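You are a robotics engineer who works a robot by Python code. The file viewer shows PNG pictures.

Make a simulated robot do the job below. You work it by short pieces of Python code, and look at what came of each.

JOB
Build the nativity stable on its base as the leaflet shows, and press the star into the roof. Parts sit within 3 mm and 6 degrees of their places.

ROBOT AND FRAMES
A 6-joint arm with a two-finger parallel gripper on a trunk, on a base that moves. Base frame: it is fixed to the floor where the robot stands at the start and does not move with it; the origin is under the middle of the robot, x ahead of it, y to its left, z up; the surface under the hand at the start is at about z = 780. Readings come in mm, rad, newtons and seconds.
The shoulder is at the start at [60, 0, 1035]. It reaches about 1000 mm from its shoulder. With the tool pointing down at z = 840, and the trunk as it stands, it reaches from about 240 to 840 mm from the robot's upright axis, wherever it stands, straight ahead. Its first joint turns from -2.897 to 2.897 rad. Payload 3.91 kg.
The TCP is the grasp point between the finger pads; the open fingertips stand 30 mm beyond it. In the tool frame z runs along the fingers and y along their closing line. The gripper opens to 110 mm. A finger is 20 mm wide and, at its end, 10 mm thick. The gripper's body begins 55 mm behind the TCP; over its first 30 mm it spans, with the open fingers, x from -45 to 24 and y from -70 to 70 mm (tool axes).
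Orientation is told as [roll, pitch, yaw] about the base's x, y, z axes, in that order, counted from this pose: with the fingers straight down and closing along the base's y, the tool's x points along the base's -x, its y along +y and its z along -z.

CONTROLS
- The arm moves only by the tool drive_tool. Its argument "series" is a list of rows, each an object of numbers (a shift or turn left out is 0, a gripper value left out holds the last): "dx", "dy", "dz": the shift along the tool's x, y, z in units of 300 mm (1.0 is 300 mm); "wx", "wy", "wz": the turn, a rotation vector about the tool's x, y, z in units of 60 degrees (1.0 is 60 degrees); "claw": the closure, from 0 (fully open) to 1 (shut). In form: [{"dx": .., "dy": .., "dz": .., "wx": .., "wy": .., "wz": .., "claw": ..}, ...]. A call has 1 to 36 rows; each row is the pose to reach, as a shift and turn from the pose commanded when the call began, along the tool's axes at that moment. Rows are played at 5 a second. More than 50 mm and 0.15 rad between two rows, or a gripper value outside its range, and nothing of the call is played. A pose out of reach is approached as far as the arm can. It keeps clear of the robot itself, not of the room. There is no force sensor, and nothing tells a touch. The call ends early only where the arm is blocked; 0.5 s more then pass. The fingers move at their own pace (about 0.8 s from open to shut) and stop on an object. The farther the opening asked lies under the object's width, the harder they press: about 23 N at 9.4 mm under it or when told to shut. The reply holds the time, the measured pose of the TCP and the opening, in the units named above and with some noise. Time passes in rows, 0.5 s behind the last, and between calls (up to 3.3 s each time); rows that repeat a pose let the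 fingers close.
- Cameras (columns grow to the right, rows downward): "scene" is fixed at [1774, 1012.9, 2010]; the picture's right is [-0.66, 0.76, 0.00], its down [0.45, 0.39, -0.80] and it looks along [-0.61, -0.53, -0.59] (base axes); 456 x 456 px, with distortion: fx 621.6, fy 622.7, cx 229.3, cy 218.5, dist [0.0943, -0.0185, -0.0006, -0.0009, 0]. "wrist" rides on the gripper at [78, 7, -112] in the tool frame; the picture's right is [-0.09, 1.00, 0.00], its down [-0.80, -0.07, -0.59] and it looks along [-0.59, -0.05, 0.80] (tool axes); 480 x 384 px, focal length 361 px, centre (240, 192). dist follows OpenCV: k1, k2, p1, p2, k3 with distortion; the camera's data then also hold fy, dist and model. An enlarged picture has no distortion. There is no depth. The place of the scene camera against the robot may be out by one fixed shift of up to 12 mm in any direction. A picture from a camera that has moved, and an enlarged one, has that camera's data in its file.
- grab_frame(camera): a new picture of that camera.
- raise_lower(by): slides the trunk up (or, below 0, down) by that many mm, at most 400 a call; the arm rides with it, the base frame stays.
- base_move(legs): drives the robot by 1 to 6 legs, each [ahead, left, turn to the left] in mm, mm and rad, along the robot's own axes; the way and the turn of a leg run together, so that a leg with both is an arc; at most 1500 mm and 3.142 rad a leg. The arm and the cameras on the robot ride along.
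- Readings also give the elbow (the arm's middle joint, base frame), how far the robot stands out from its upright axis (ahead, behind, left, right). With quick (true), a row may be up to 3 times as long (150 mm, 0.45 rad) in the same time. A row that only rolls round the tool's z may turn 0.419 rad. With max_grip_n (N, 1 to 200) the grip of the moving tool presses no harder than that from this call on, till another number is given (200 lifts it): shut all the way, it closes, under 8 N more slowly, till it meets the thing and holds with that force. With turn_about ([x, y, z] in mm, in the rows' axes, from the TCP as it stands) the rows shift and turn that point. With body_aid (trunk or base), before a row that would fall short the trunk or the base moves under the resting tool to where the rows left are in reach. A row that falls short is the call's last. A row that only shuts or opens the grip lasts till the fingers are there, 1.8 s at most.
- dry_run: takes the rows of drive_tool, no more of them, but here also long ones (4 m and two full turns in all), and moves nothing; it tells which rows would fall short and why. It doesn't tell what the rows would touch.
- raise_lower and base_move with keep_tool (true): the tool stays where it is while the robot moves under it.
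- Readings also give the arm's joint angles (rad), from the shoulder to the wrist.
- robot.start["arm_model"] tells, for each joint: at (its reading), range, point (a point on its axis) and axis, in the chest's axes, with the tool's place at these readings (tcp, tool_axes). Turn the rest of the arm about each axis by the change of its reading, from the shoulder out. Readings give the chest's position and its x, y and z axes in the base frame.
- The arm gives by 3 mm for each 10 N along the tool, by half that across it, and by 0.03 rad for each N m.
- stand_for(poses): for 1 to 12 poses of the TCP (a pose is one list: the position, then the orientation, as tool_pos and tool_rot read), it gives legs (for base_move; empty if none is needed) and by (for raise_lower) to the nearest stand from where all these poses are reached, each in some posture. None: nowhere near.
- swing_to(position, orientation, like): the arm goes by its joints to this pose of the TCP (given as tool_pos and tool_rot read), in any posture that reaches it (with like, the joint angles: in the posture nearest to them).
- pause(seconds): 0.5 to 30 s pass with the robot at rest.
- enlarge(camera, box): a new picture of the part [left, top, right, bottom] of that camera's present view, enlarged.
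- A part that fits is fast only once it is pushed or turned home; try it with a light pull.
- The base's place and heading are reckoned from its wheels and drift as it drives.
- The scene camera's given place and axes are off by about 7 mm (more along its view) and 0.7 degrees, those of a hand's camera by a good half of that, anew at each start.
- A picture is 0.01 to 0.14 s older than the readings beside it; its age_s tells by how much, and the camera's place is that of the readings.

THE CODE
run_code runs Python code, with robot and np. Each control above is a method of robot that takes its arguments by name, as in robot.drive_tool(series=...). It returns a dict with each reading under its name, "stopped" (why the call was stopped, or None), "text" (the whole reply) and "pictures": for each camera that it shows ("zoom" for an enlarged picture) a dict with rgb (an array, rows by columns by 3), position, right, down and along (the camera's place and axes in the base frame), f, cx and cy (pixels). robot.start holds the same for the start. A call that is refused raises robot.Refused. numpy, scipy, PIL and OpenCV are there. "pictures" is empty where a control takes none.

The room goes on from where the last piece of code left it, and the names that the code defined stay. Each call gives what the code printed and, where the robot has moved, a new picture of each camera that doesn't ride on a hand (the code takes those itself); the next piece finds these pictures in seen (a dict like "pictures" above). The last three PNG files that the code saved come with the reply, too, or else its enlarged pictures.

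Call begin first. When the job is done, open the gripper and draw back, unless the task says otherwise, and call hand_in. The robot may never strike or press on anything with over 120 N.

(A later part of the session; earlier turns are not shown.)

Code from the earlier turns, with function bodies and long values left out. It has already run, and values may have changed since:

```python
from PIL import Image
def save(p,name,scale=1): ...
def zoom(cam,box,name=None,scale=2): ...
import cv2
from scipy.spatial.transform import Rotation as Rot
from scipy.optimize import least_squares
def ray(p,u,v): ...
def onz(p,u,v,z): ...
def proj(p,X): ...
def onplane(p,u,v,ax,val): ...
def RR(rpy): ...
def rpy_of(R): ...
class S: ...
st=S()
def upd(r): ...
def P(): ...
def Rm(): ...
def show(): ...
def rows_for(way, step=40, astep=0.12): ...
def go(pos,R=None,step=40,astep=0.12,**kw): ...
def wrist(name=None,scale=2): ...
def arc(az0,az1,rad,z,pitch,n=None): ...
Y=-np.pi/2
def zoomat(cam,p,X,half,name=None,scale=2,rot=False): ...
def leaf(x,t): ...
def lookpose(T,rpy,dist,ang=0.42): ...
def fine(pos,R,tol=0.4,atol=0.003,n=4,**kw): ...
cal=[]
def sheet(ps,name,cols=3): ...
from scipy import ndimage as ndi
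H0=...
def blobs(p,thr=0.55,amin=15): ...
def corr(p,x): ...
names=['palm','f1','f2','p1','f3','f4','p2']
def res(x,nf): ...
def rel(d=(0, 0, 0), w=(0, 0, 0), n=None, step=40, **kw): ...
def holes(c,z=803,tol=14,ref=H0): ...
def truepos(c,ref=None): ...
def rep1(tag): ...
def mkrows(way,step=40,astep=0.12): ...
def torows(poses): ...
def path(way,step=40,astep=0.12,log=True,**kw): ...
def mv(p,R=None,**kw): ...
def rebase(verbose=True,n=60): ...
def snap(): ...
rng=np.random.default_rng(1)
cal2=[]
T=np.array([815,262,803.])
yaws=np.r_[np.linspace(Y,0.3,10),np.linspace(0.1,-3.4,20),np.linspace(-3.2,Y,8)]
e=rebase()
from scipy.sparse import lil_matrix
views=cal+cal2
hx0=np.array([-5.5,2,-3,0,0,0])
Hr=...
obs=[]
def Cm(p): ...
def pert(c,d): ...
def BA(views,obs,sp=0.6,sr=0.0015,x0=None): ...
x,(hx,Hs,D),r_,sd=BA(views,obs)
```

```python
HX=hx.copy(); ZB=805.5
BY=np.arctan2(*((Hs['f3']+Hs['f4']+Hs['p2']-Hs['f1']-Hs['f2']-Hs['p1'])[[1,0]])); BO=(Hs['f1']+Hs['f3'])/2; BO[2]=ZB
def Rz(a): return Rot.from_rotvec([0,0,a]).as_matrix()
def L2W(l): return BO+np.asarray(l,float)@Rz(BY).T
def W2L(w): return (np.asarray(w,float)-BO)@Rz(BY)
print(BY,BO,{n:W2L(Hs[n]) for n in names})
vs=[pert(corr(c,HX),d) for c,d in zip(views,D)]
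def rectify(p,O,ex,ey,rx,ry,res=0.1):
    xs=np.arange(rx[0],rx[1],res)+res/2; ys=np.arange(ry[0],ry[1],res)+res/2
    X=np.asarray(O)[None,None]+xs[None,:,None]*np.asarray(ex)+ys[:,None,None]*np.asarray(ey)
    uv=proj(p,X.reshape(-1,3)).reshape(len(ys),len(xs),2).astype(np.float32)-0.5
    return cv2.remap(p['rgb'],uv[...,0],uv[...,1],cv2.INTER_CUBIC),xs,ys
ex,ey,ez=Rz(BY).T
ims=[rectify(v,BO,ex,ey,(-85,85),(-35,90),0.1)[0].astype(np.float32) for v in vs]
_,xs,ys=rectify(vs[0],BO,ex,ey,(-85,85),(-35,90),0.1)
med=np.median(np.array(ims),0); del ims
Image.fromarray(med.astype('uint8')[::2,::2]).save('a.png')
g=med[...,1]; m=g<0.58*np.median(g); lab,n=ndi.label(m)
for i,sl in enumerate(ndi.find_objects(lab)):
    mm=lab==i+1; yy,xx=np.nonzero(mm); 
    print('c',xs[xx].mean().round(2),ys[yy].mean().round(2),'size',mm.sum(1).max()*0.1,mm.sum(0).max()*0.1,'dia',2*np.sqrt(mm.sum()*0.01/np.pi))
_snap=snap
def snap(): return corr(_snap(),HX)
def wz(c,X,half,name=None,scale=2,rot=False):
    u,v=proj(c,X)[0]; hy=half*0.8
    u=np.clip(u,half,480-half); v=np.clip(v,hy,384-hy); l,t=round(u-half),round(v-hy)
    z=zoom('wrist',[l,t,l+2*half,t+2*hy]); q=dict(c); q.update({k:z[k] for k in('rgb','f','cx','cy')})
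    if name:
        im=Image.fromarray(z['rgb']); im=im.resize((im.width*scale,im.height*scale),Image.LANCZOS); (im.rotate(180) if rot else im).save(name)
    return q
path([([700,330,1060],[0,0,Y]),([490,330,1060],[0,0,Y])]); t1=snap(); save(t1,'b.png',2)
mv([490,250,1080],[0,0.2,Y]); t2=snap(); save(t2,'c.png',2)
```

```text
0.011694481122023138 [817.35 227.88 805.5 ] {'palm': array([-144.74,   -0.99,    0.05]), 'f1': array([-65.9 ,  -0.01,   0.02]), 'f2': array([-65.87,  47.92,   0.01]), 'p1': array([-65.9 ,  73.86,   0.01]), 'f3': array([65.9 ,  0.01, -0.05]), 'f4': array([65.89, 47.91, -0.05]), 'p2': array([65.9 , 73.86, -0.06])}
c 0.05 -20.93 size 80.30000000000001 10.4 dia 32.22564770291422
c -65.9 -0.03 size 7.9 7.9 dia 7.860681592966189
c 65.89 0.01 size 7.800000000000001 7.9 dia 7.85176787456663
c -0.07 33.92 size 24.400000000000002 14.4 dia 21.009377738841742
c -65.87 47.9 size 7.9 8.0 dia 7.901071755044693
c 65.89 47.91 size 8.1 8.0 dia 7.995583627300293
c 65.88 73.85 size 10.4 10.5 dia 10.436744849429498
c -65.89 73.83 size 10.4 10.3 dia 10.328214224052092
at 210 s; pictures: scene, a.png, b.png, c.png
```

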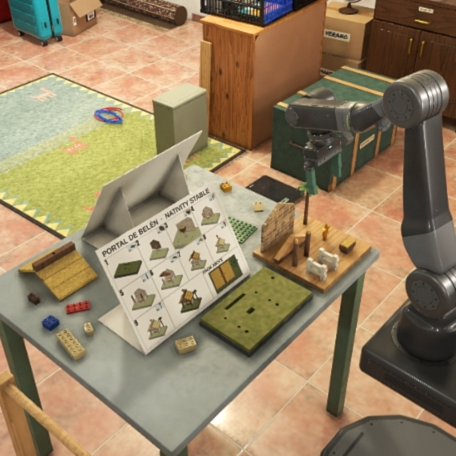

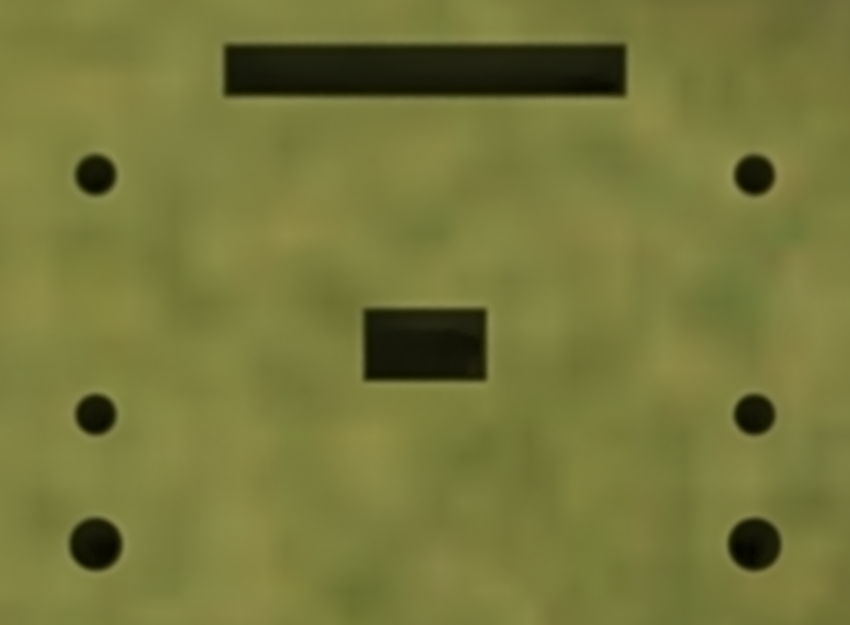

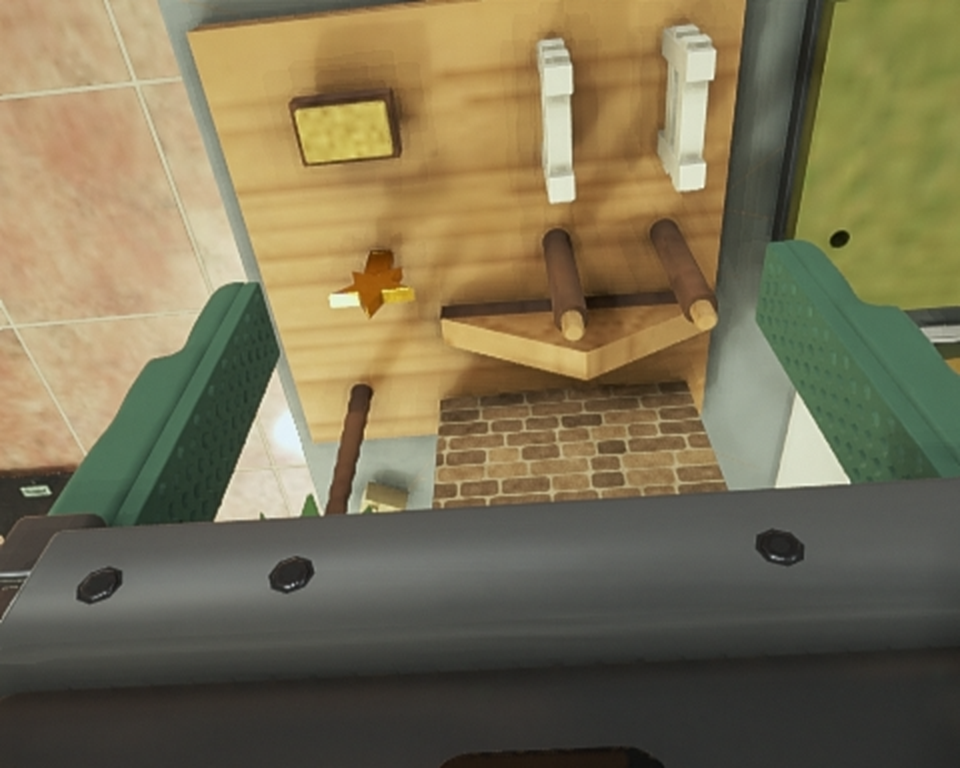

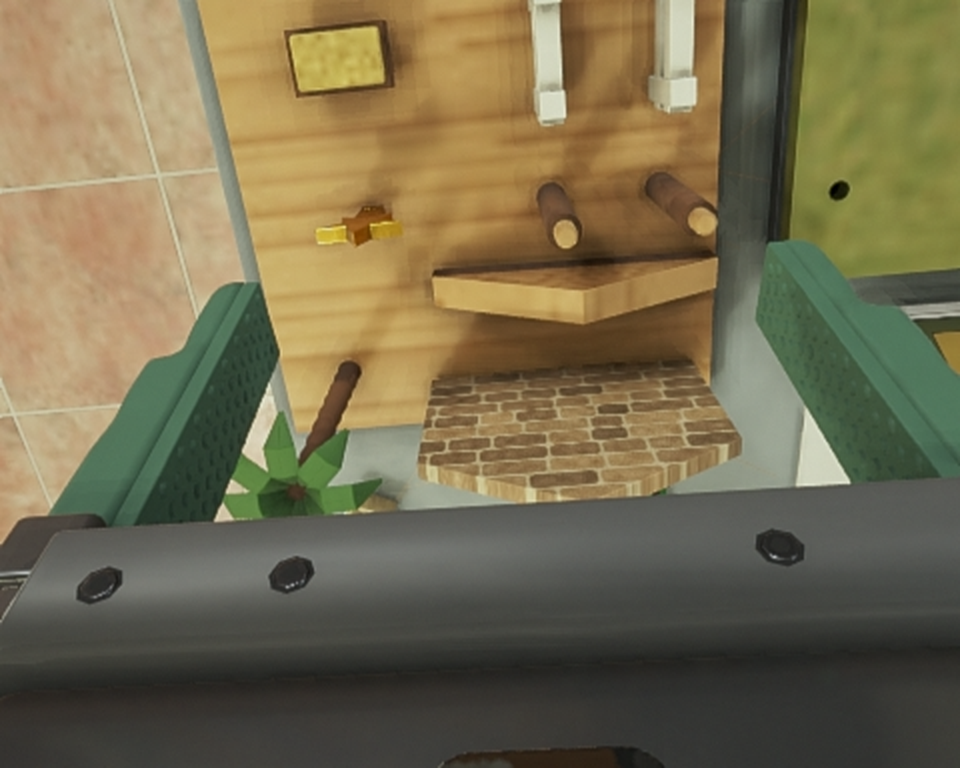

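```python
Wc=np.array([525,125,880.])
p=lookpose(Wc,[0,-0.25,Y],330,0.42); print(p); mv(p,[0,-0.25,Y]); c=snap(); wv1=wz(c,Wc,120,'a.png')
p=lookpose(Wc+[0,0,20],[0,0.45,Y],300,0.42); print(p); mv(p,[0,0.45,Y]); c=snap(); wv2=wz(c,Wc+[0,0,20],120,'b.png')
sw=zoom('scene',[250,190,326,266],'c.png')
```

```text
[ 527.9   226.64 1049.44]
[ 527.     94.48 1065.09]
at 214 s; pictures: scene, a.png, b.png, c.png
```

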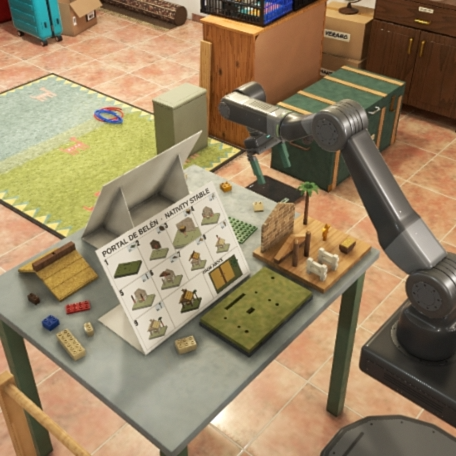

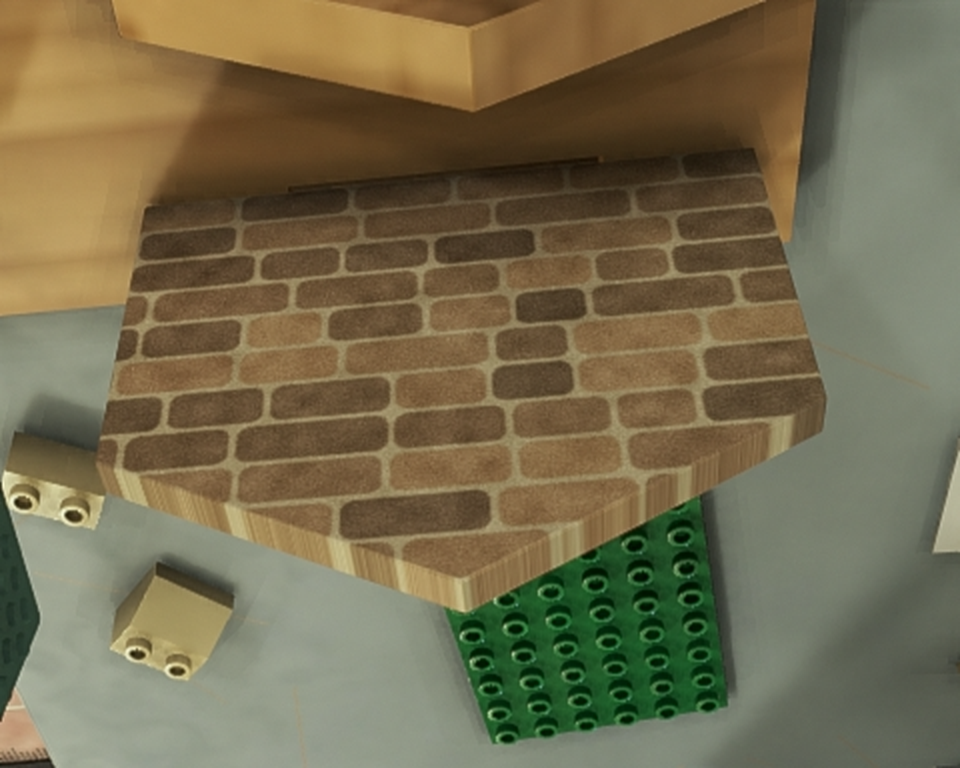

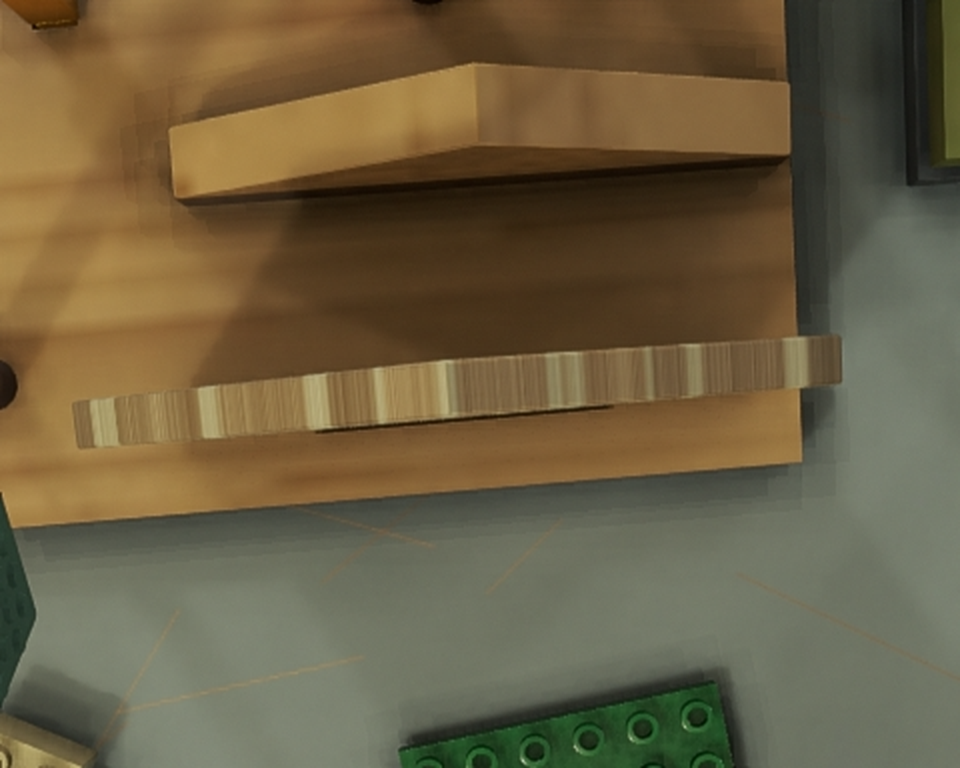

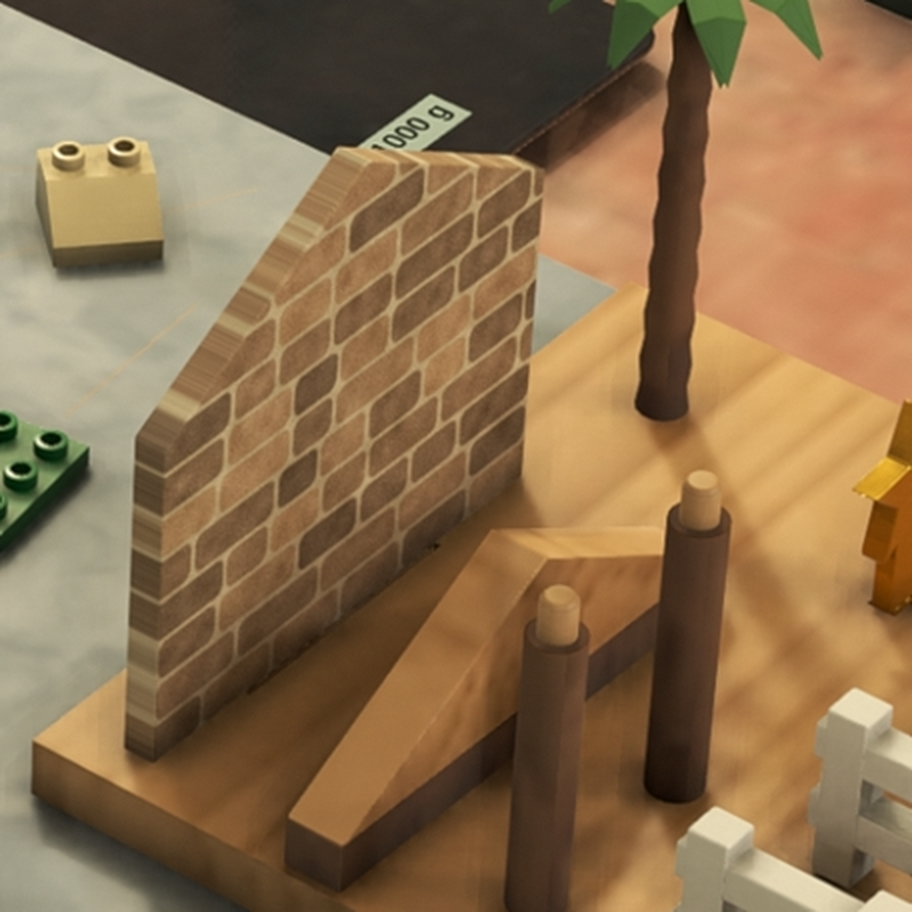

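```python
def tri(*a,sc=2):
    A=np.zeros((3,3)); b=np.zeros(3); rs=[]
    for p,(u,v) in a:
        o,d=ray(p,u/sc,v/sc); M=np.eye(3)-np.outer(d,d); A+=M; b+=M@o; rs.append((o,M))
    X=np.linalg.solve(A,b); return X,np.array([np.linalg.norm(M@(X-o)) for o,M in rs])
for n,a,b in [('apexF',(466,578),(447,360)),('apexB',(468,612),(451,419)),('LF',(97,463),(72,402)),('LB',(104,494),(77,449)),('RF',(826,396),(840,335)),('RB',(822,429),(842,382)),('gapexF',(470,27),(474,63)),('gapexB',(473,111),(478,146)),('gLB',(119,35),(175,198)),('trayR',(791,241),(802,462))]:
    print(n,*tri((wv1,a),(wv2,b)))
for n,(u,v) in dict(bl=(145,208),br=(754,149),s1=(289,187),s2=(599,157)).items(): print(n,onz(wv1,u/2,v/2,796),onz(wv1,u/2,v/2,798))
for n,(u,v) in dict(s1=(316,433),s2=(612,407),t=(10,527)).items(): print(n,onz(wv2,u/2,v/2,797))
```

```text
apexF [519.93 128.77 942.68] [0.07 0.07]
apexB [519.75 118.54 942.4 ] [0.22 0.22]
LF [440.41 127.78 899.32] [0.04 0.04]
LB [439.72 118.13 898.72] [0.47 0.47]
RF [598.36 129.48 898.26] [0.64 0.64]
RB [598.64 120.08 897.99] [0.6 0.6]
gapexF [528.35 196.57 859.13] [0.3 0.3]
gapexB [527.89 178.85 858.81] [0.45 0.45]
gLB [448.87 180.11 814.31] [0.51 0.51]
trayR [610.89  99.9  799.29] [0.59 0.59]
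bl [438.65 124.8  796.  ] [439.18 126.03 798.  ]
br [598.73 126.36 796.  ] [598.32 127.58 798.  ]
s1 [477.61 127.22 796.  ] [477.91 128.44 798.  ]
s2 [558.78 127.97 796.  ] [558.6  129.18 798.  ]
s1 [478.67 117.45 797.  ]
s2 [560.73 118.53 797.  ]
t [389.69  97.63 797.  ]
at 214 s; pictures: none, as the robot has not moved
```

```python
def grip(wd,n=2,**kw):
    c=float(np.clip(1-wd/110,0,1)); st.claw=c
    r=upd(robot.drive_tool(series=[dict(claw=c)]*n,**kw)); return r['gripper_width']
def err(): return P()-st.cp
def show(): print('cmd',st.cp,'err',err(),'roterr',Rot.from_matrix(Rm()@st.cR.T).as_rotvec()*1000,'w',st.r['gripper_width'],'j',st.r['joint angles'])
def sz(X,half=38,name=None,scale=2):
    s0=robot.start['pictures']['scene']; q=dict(s0); q.pop('fy')
    if 'SC' in globals(): q=corr(q,SC)
    u,v=proj(q,X)[0]; l,t=int(round(u-half)),int(round(v-half))
    z=zoom('scene',[l,t,l+2*half,t+2*half],name,scale); z=dict(z)
    return corr(z,SC) if 'SC' in globals() else z
print(grip(40))
mv([519.5,123.7,1040],[0,0,BY]); mv([519.5,123.7,985]); show()
c=snap(); save(c,'a.png',2); wg0=c
sz([520,124,990],60,'b.png')
```

```text
39.6
cmd [519.5 123.7 985. ] err [ 0.4  0.1 -0.6] roterr [ 0.98  2.01 -1.7 ] w 39.6 j [0.103, 0.747, 0.0, 1.246, -0.002, 1.148, -1.684]
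at 219 s; pictures: scene, a.png, b.png
```

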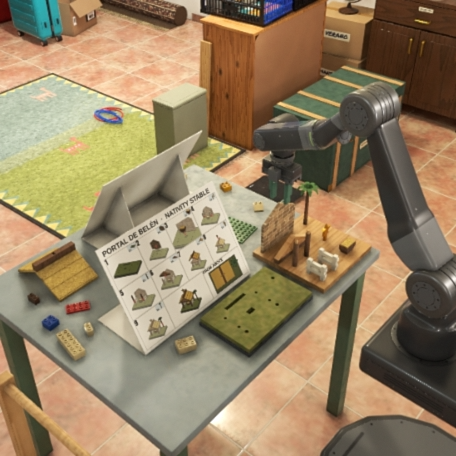

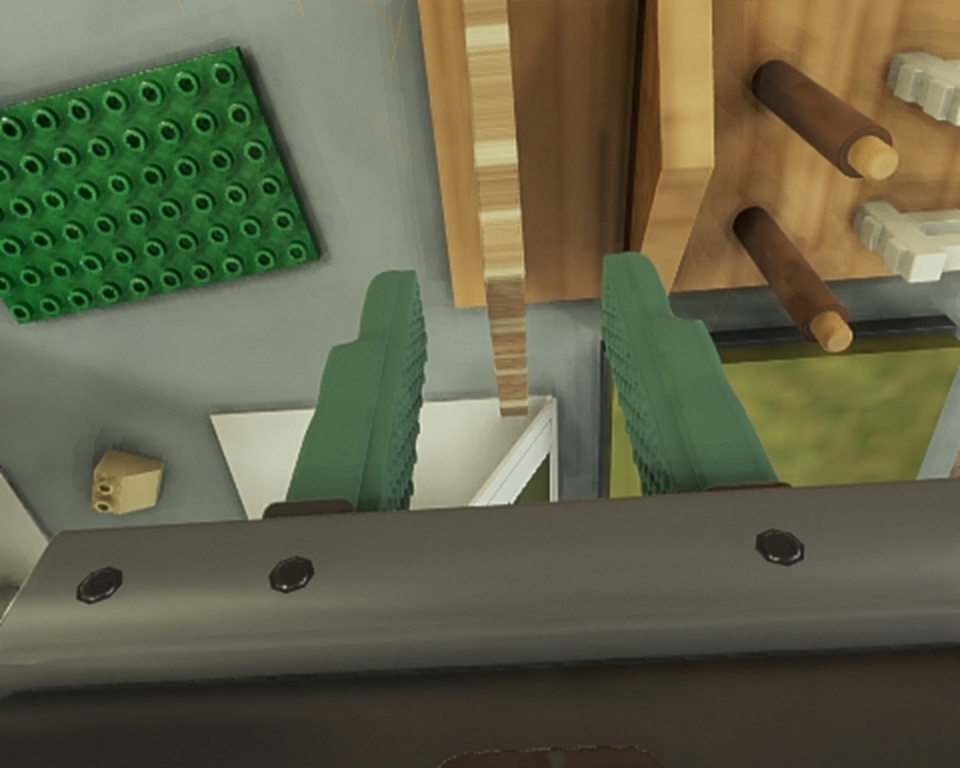

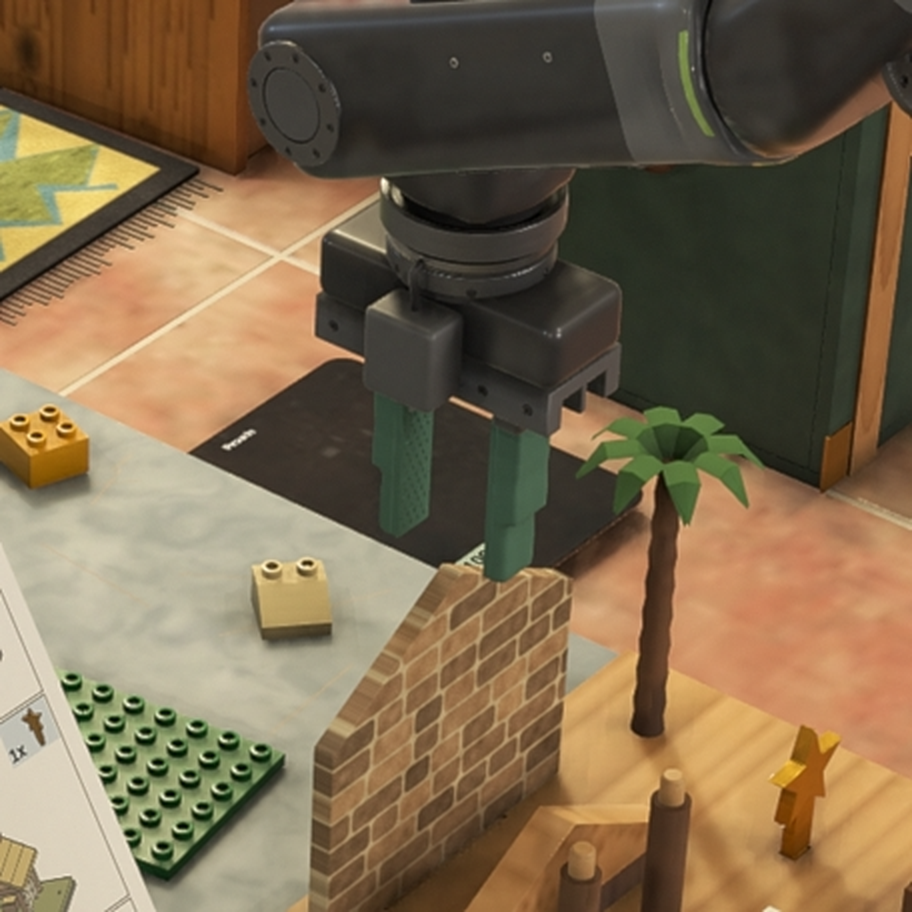

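```python
zb2=zoom('scene',[205,260,301,356])
B=blobs(zb2); print(len(B),zb2['position'])
cor=[]
for n in names:
    uv=proj(zb2,np.r_[H0[n],802])[0]; i=np.linalg.norm(B[:,:2]-uv,axis=1).argmin(); cor.append((zb2,Hs[n],B[i,:2],0.15))
for X,uv in [((519.9,128.8,942.5),(363,166)),((519.8,118.6,942.5),(336,147)),((598.5,129.6,898.4),(165,459)),((598.6,119.8,898.4),(137,438)),((440.3,127.8,898.8),(543,172)),((598.5,129.6,799.8),(155,761)),((528.3,196.6,859),(546,559))]:
    cor.append((sw,np.array(X),np.array(uv)/2,1.2))
def f(x): return np.concatenate([(proj(corr(p,x),X)[0]-uv)/s_ for p,X,uv,s_ in cor]+[x[:3]/20])
so=least_squares(f,np.zeros(6),x_scale=[1,1,1,1e-3,1e-3,1e-3]); SC=so.x; print(SC[:3],SC[3:]*1000); print(so.fun[:-3].reshape(-1,2).T)
# wall's top edge in the present wrist picture
for u,v in [(500,416),(528,414)]: print(onz(wg0,u/2,v/2,898.5))
mv([519.5,123.7,920],step=15); show(); c=snap(); wg1=c; save(c,'a.png',2)
```

```text
20 [1774.  1012.9 2010. ]
[13.15  6.36 -0.93] [ 6.51 -6.89 -1.05]
[[-0.2  -0.38 -0.37 -0.45  0.81  0.07  0.04  1.83 -0.35  0.85 -0.51  0.46  0.23  0.57]
 [ 1.37  0.92  0.2  -0.49  0.65 -0.34 -0.87 -0.83  0.65 -3.79 -1.49 -1.28 -0.31 -1.97]]
[597.75 117.81 898.5 ]
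[597.58 127.64 898.5 ]
cmd [519.5 123.7 920. ] err [-0.5  0.9 -1.2] roterr [ 0.98  2.01 -1.7 ] w 39.6 j [0.103, 0.836, 0.0, 1.297, -0.002, 1.007, -1.684]
at 220 s; pictures: scene, a.png
```

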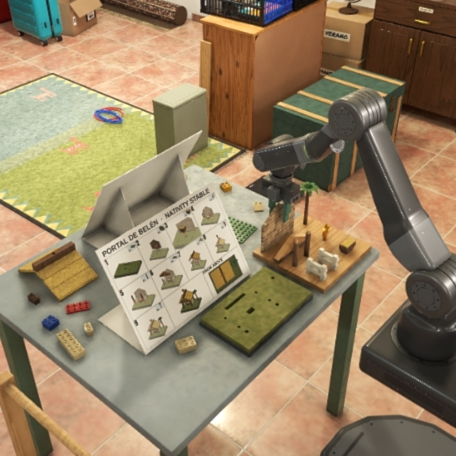

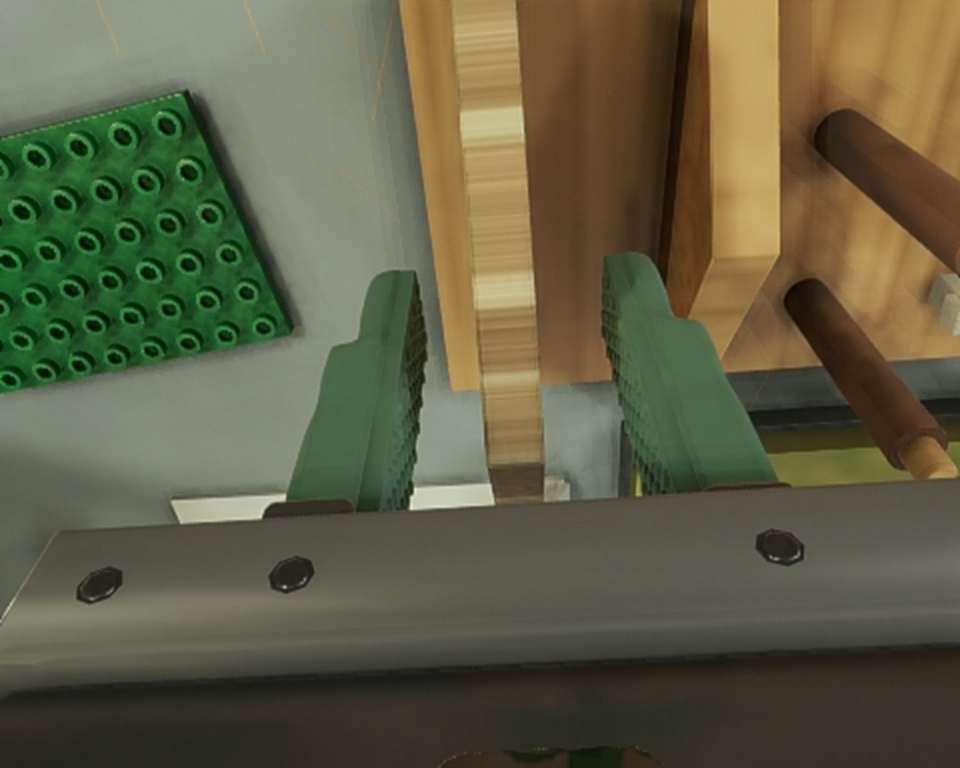

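```python
TCp=np.mean([v['R'].T@(v['position']-v['P']) for v in views],0); M=np.mean([v['R'].T@Cm(v) for v in views],0); U,_,Vt=np.linalg.svd(M); M=U@Vt
TC=corr(dict(position=TCp,right=M[:,0],down=M[:,1],along=M[:,2],f=361.4,cx=240.,cy=192.),HX); print(TC)
def tool(p):
    q=dict(p); q.update({k:TC[k] for k in('position','right','down','along')}); return q
print('wall edges in tool',[onplane(tool(wg1),u/2,v/2,2,zz) for u,v,zz in [(488,466,-23),(544,464,-23)]])
print('finger tips',[onplane(tool(wg1),u/2,v/2,2,30) for u,v in [(416,271),(603,257)]])
mv([519.5,123.0,920]); show(); c=snap()
print(grip(14)); print(grip(0,n=4)); show(); wg2=snap(); save(wg2,'a.png',2)
Gw=(P(),Rm(),st.cp.copy())
mv(st.cp+[0,0,30],step=3); show(); mv(st.cp+[0,0,25],step=10); show()
sw2=sz([520,124,900],45,'b.png')
```

```text
{'position': array([  82.36,   -0.39, -112.96]), 'right': array([-0.08,  1.  , -0.  ]), 'down': array([-0.8 , -0.07, -0.59]), 'along': array([-0.59, -0.05,  0.81]), 'f': 361.4, 'cx': 240.0, 'cy': 192.0}
wall edges in tool [array([ -0.78,  -5.95, -23.  ]), array([ -1.13,   3.47, -23.  ])]
finger tips [array([  9.55, -20.53,  30.  ]), array([ 9.49, 20.44, 30.  ])]
cmd [519.5 123.  920. ] err [-0.9  0.6 -2.3] roterr [ 0.98  2.01 -1.7 ] w 39.6 j [0.105, 0.838, 0.0, 1.293, -0.002, 1.009, -1.684]
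13.8
9.7
cmd [519.5 123.  920. ] err [-0.7  0.7 -1.9] roterr [ 0.98  2.01 -1.7 ] w 9.7 j [0.103, 0.836, 0.0, 1.293, -0.002, 1.011, -1.686]
cmd [519.5 123.  950. ] err [-0.2  0.4 -1. ] roterr [ 2.98  2.03 -1.7 ] w 9.7 j [0.103, 0.796, 0.0, 1.272, -0.002, 1.075, -1.684]
cmd [519.5 123.  975. ] err [-0.5  0.6 -0.2] roterr [ 2.98  2.03 -1.7 ] w 9.7 j [0.103, 0.763, 0.0, 1.25, -0.002, 1.131, -1.686]
at 227 s; pictures: scene, a.png, b.png
```

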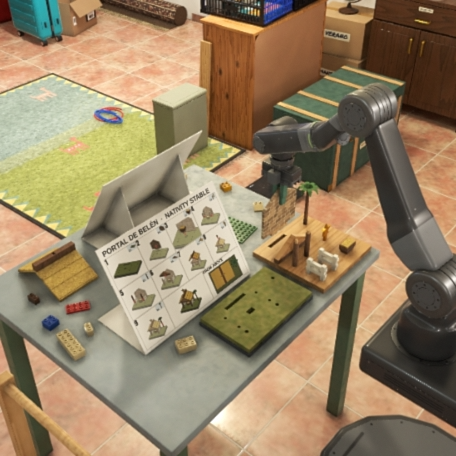

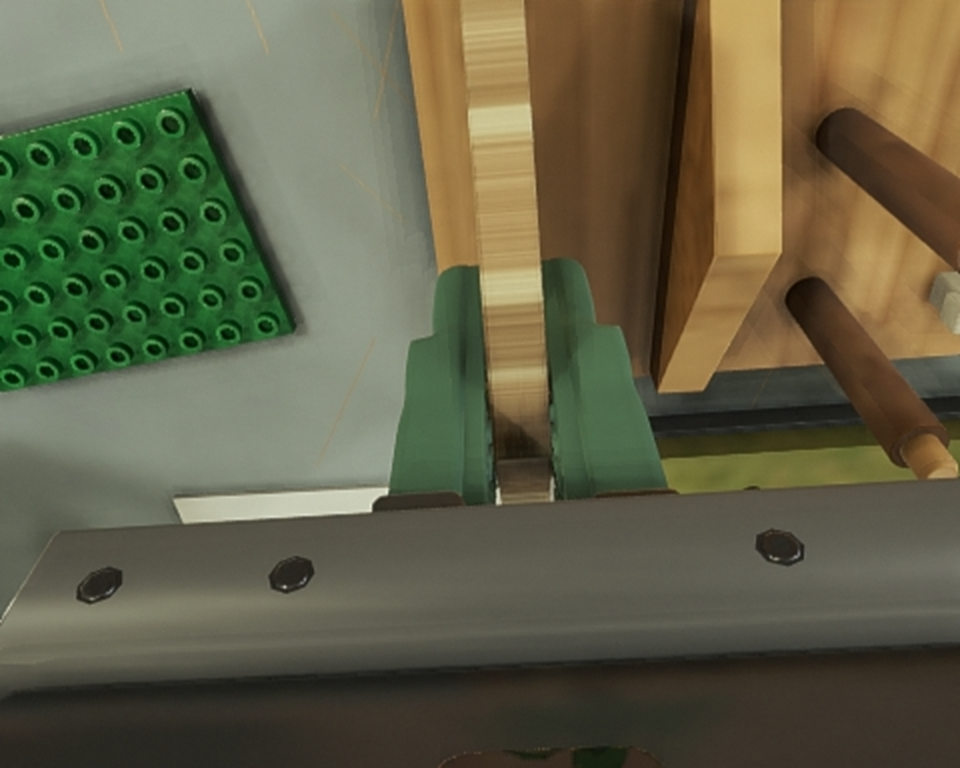

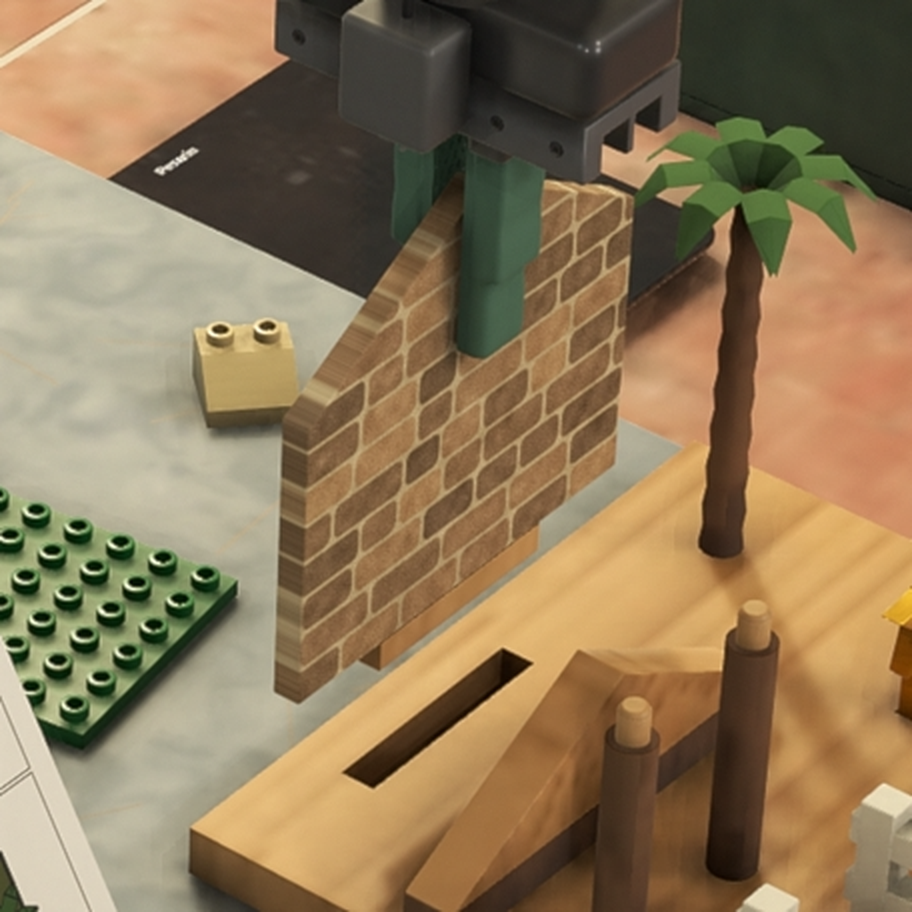

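```python
slot=L2W([0,-20.93,0]); print(slot)
path([([519.5,123,1055],None),([817.6,207,1055],None),([817.6,207,950],None)],step=25); show()
def refine(c,z=None,tol=3.0,verbose=True,full=False,use=None):
    B=blobs(c); ob=[]
    for n in (use or names):
        uv=proj(c,Hs[n])[0]; d=np.linalg.norm(Hs[n]-c['position']); i=np.linalg.norm(B[:,:2]-uv,axis=1).argmin()
        rad=(4.0 if n[0]=='f' else 5.2); ring=Hs[n]+rad*np.array([[np.cos(a),np.sin(a),0] for a in np.linspace(0,2*np.pi,32,endpoint=False)])
        A=cv2.contourArea(proj(c,ring).astype(np.float32))
        if np.linalg.norm(B[i,:2]-uv)*d/c['f']<tol and 0.8<B[i,2]/A<1.2: ob.append((n,B[i,:2]))
    s_px=0.05*c['f']/361.4
    def f(x):
        q=pert(c,x); return np.concatenate([(proj(q,Hs[n])[0]-uv)/s_px for n,uv in ob]+[x/np.r_[[0.55]*3,[0.001]*3]])
    x=least_squares(f,np.zeros(6),x_scale=[1,1,1,1e-3,1e-3,1e-3]).x; q=pert(c,x); q['P']=c['P']+x[:3]; q['R']=Rot.from_rotvec(x[3:]).as_matrix()@c['R']; q['nh']=len(ob)
    if verbose: print('holes',[o[0] for o in ob],'true-cmd',q['P']-c['cp'],'true-read',x[:3],'rot',Rot.from_matrix(q['R']@c['cR'].T).as_rotvec()*1000)
    return q
c=refine(snap()); save(c,'a.png',2)
s1=sz(slot+[0,0,10],25,'b.png')
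```

```text
[817.59 206.95 805.5 ]
cmd [817.6 207.  950. ] err [0.8 0.3 0.4] roterr [ 2.98  2.03 -1.7 ] w 9.7 j [-0.483, 0.677, 0.0, 1.496, 0.0, 0.972, -1.098]
holes ['f4', 'p2'] true-cmd [-0.01  1.22  0.4 ] true-read [-0.81  0.92 -0.  ] rot [ 3.71  2.42 -1.71]
at 232 s; pictures: scene, a.png, b.png
```

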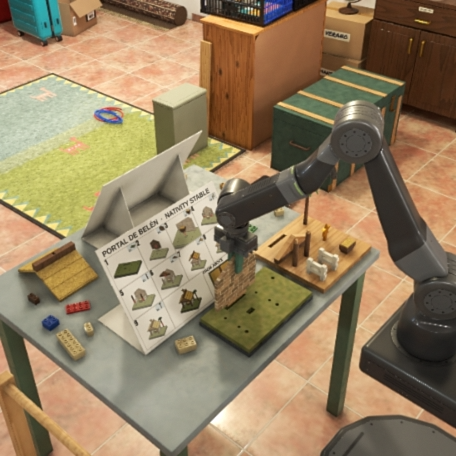

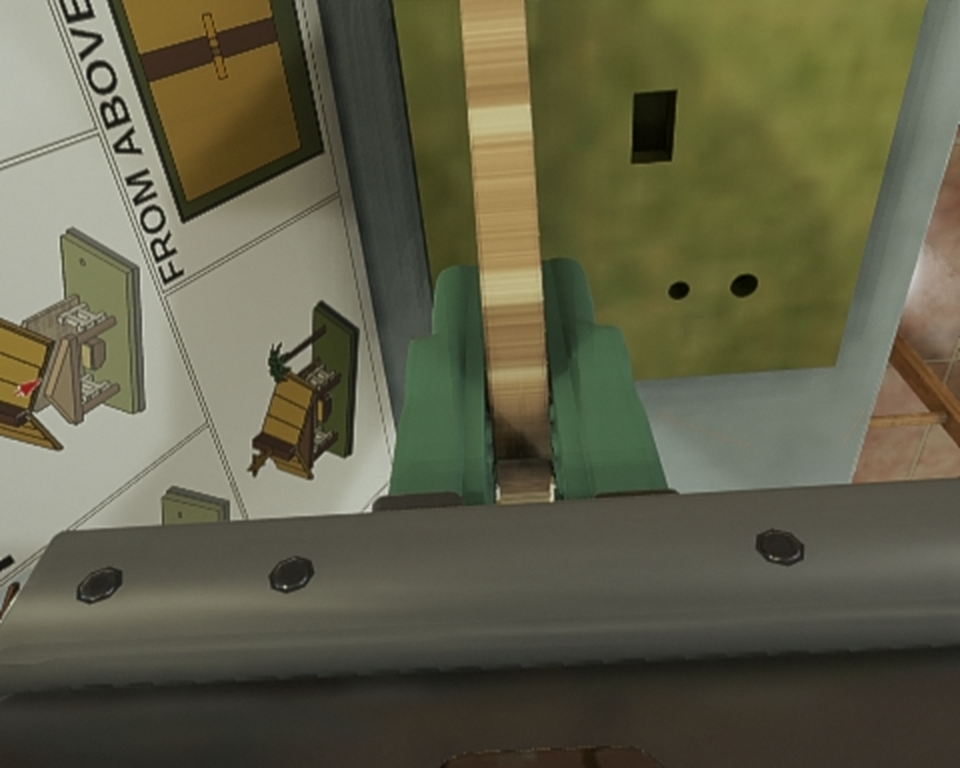

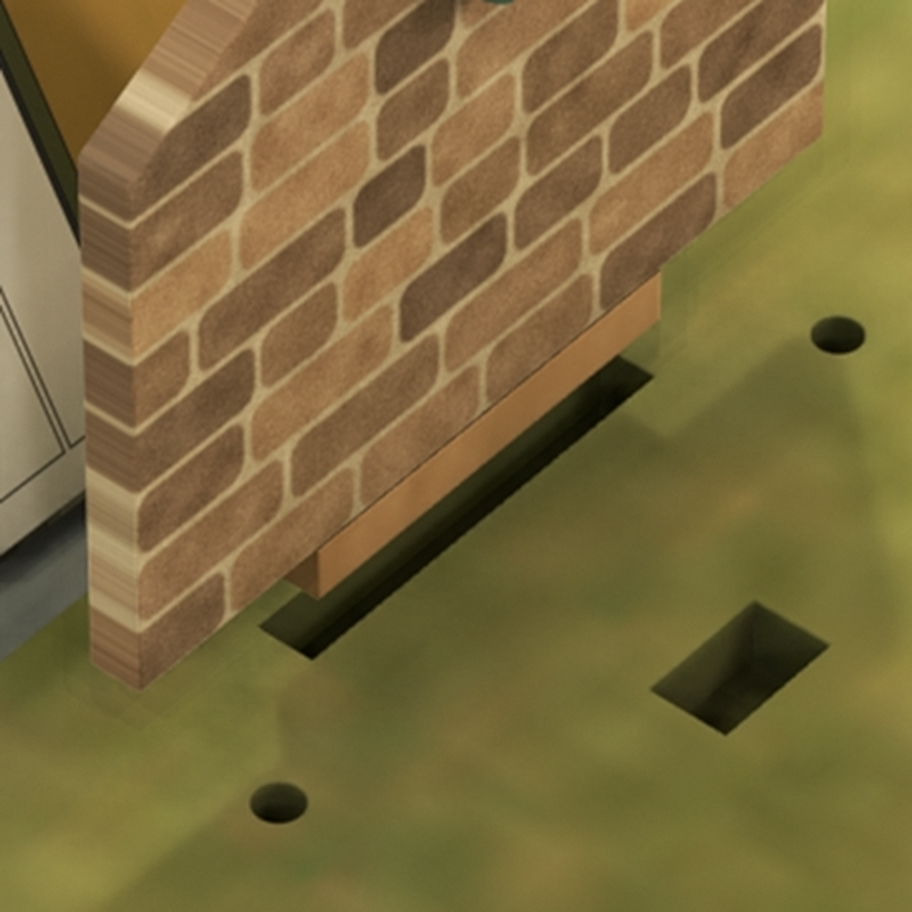

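```python
def onpl(p,u,v,O,nrm,sc=2):
    o,d=ray(p,u/sc,v/sc); return o+d*((np.asarray(O)-o)@nrm)/(d@nrm)
for uv in [(313,659),(653,376),(260,626),(279,803),(838,335)]: print('base',W2L(onz(s1,uv[0]/2,uv[1]/2,ZB)))
for uv in [(139,690),(822,131),(319,598),(661,319),(319,550),(661,270)]:
    X=onpl(s1,*uv,c['P']+c['R'][:,1]*5,c['R'][:,1]); print('wall',W2L(X),'tool',c['R'].T@(X-c['P']))
print('wall edges in tool',[onplane(tool(c),u/2,v/2,2,zz) for u,v,zz in [(497,459,-24),(553,458,-24),(461,2,3),(526,2,3)]])
```

```text
base [ 39.9  -15.94   0.  ]
base [-40.47 -16.27   0.  ]
base [ 39.76 -26.54   0.  ]
base [65.8 -0.2  0. ]
base [-66.08  -0.38   0.  ]
wall [ 80.36 -14.35  25.  ] tool [-80.62   5.   119.73]
wall [-78.36 -14.08  25.71] tool [ 78.1    5.   119.39]
wall [ 40.39 -14.24  14.01] tool [-40.67   5.   130.81]
wall [-39.48 -14.1   13.85] tool [ 39.19   5.   131.16]
wall [ 40.27 -14.28  23.71] tool [-40.54   5.   121.11]
wall [-39.32 -14.14  24.04] tool [ 39.06   5.   120.97]
wall edges in tool [array([  1.58,  -4.28, -24.  ]), array([  1.02,   4.95, -24.  ]), array([65.36, -4.46,  3.  ]), array([64.58,  4.83,  3.  ])]
at 232 s; pictures: none, as the robot has not moved
```

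```python
tg=np.array([817.35,206.2])
for z in (946,943,940):
    mv([*tg,z]); c=refine(snap())
mv([*tg,933.5],step=1.1); c=refine(snap()); show()
s1=sz(slot+[0,0,10],25,'b.png')
```

```text
holes ['f4', 'p2'] true-cmd [-0.86 -0.04 -0.  ] true-read [-0.31  0.36 -0.2 ] rot [ 3.17  2.22 -1.73]
holes ['f4', 'p2'] true-cmd [-1.25  1.45  0.85] true-read [-1.    1.65  0.35] rot [ 4.03  2.42 -1.22]
holes ['f4', 'p2'] true-cmd [-1.49  0.78 -0.96] true-read [-1.34  0.78 -0.06] rot [ 3.41  2.64 -1.12]
holes ['f4', 'p2'] true-cmd [-0.69  0.24  0.65] true-read [-0.14  0.24 -0.05] rot [ 2.18 -0.91 -0.75]
cmd [817.35 206.2  933.5 ] err [-0.55  0.    0.7 ] roterr [ 2.01 -0.98 -0.69] w 9.7 j [-0.482, 0.7, 0.0, 1.51, 0.002, 0.93, -1.103]
at 235 s; pictures: scene, b.png
```

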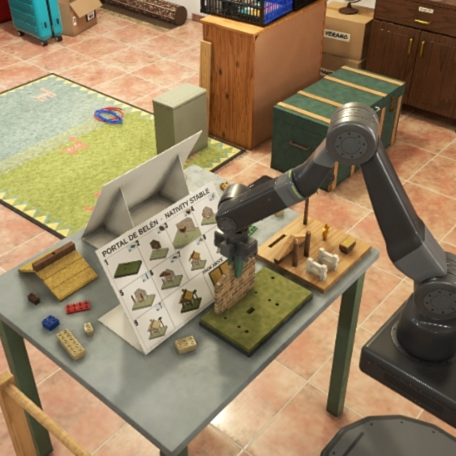

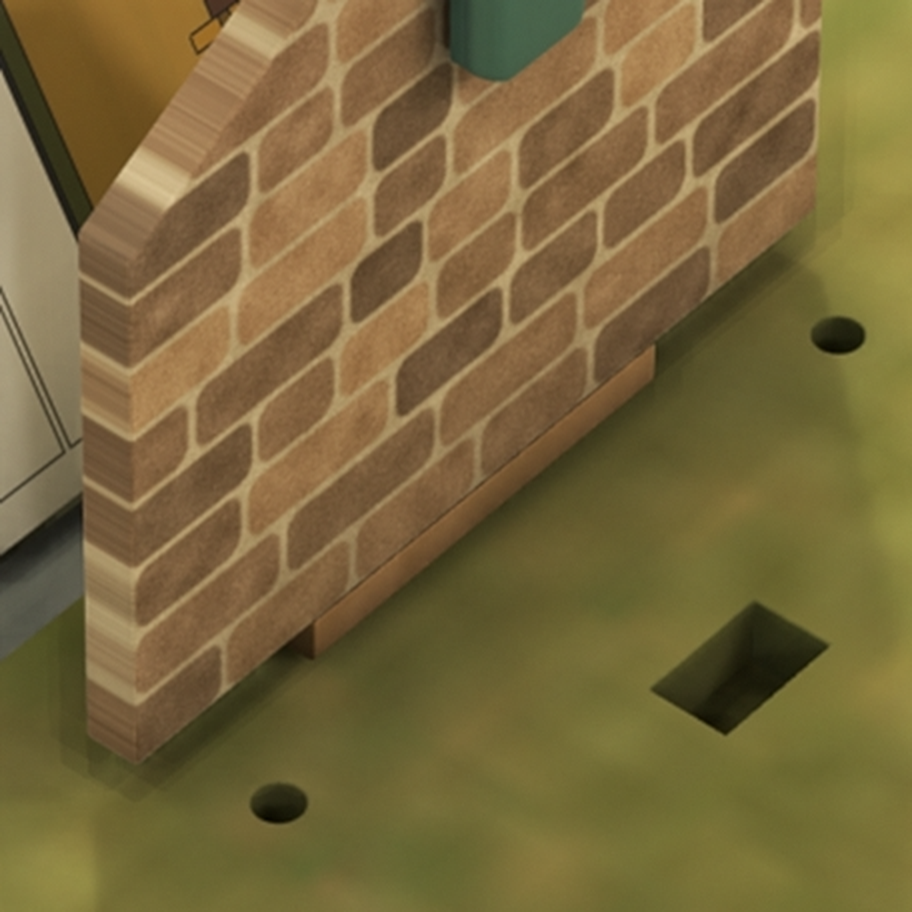

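```python
tg=np.array([817.6,206.3])
for z in (930,927,924,921.5):
    mv([*tg,z],step=1.1); c=refine(snap()); print(z,'true z',c['P'][2].round(2),'w',st.r['gripper_width'])
s1=sz(slot+[0,0,10],25,'b.png'); save(c,'a.png',2)
```

```text
holes ['f4', 'p2'] true-cmd [-0.05 -0.69  0.  ] true-read [-0.35  0.41  0.6 ] rot [ 4.57  0.06 -2.6 ]
930 true z 930.0 w 9.7
holes ['f4', 'p2'] true-cmd [-0.68 -0.03  0.44] true-read [-0.18 -0.43  0.24] rot [ 3.12  2.06 -0.92]
927 true z 927.44 w 9.7
holes ['f4', 'p2'] true-cmd [-0.61  0.16  3.24] true-read [-0.11 -0.34  0.14] rot [ 3.08  2.05 -0.93]
924 true z 927.24 w 9.7
holes ['f4', 'p2'] true-cmd [-1.09  2.61  6.08] true-read [-0.59  1.91  0.58] rot [3.18 2.14 1.56]
921.5 true z 927.58 w 9.7
at 238 s; pictures: scene, b.png, a.png
```

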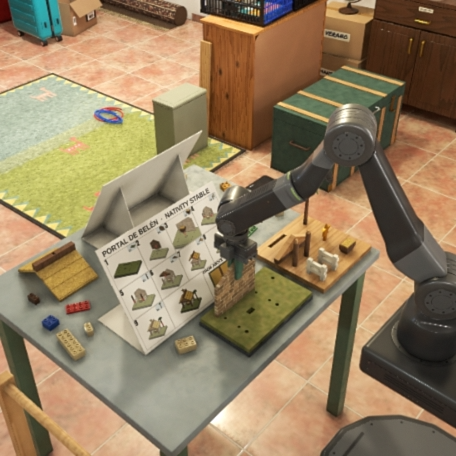

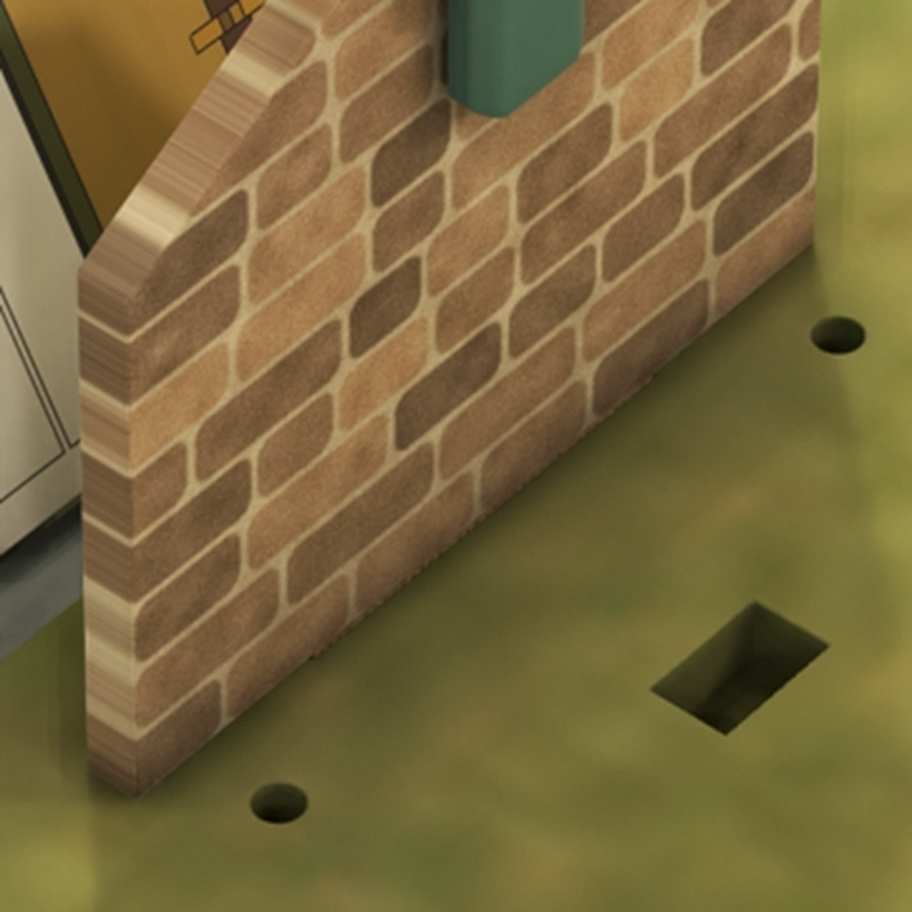

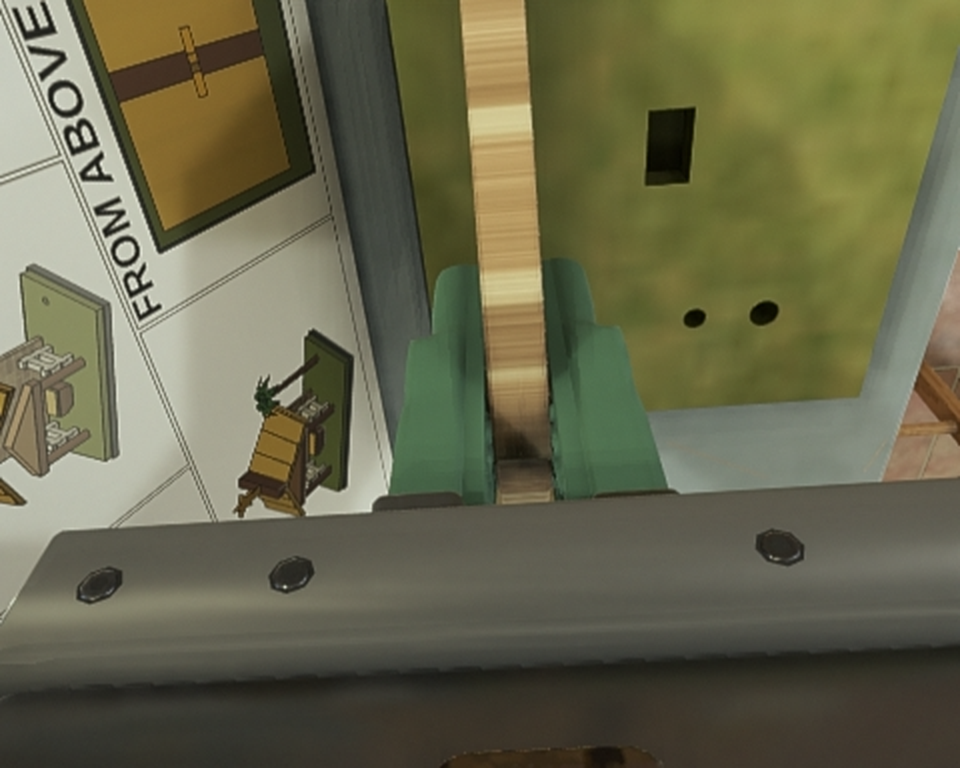

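```python
for uv in [(136,797),(89,768),(813,243)]: print('corner on base',W2L(onz(s1,uv[0]/2,uv[1]/2,ZB)))
mv([817.5,206.7,926.5],step=2); show()
print(grip(40)); mv([817.5,206.7,1010],step=15); show()
c=refine(snap()); save(c,'a.png',2)
s1=sz(slot+[0,0,60],42,'b.png')
```

```text
corner on base [ 78.53 -17.04   0.  ]
corner on base [ 78.56 -26.28   0.  ]
corner on base [-79.9  -16.41   0.  ]
cmd [817.5 206.7 926.5] err [-0.4  0.4  0.5] roterr [-0.02  2.   -0.69] w 9.7 j [-0.483, 0.712, 0.0, 1.513, 0.0, 0.916, -1.1]
39.9
cmd [ 817.5  206.7 1010. ] err [-2.1  0.9  0. ] roterr [-0.02  2.   -0.69] w 39.9 j [-0.483, 0.586, 0.0, 1.442, -0.002, 1.112, -1.1]
holes ['f3', 'f4', 'p2'] true-cmd [-2.3   2.27 -0.57] true-read [-0.2   1.37 -0.57] rot [ 0.56  2.26 -0.21]
at 242 s; pictures: scene, a.png, b.png
```

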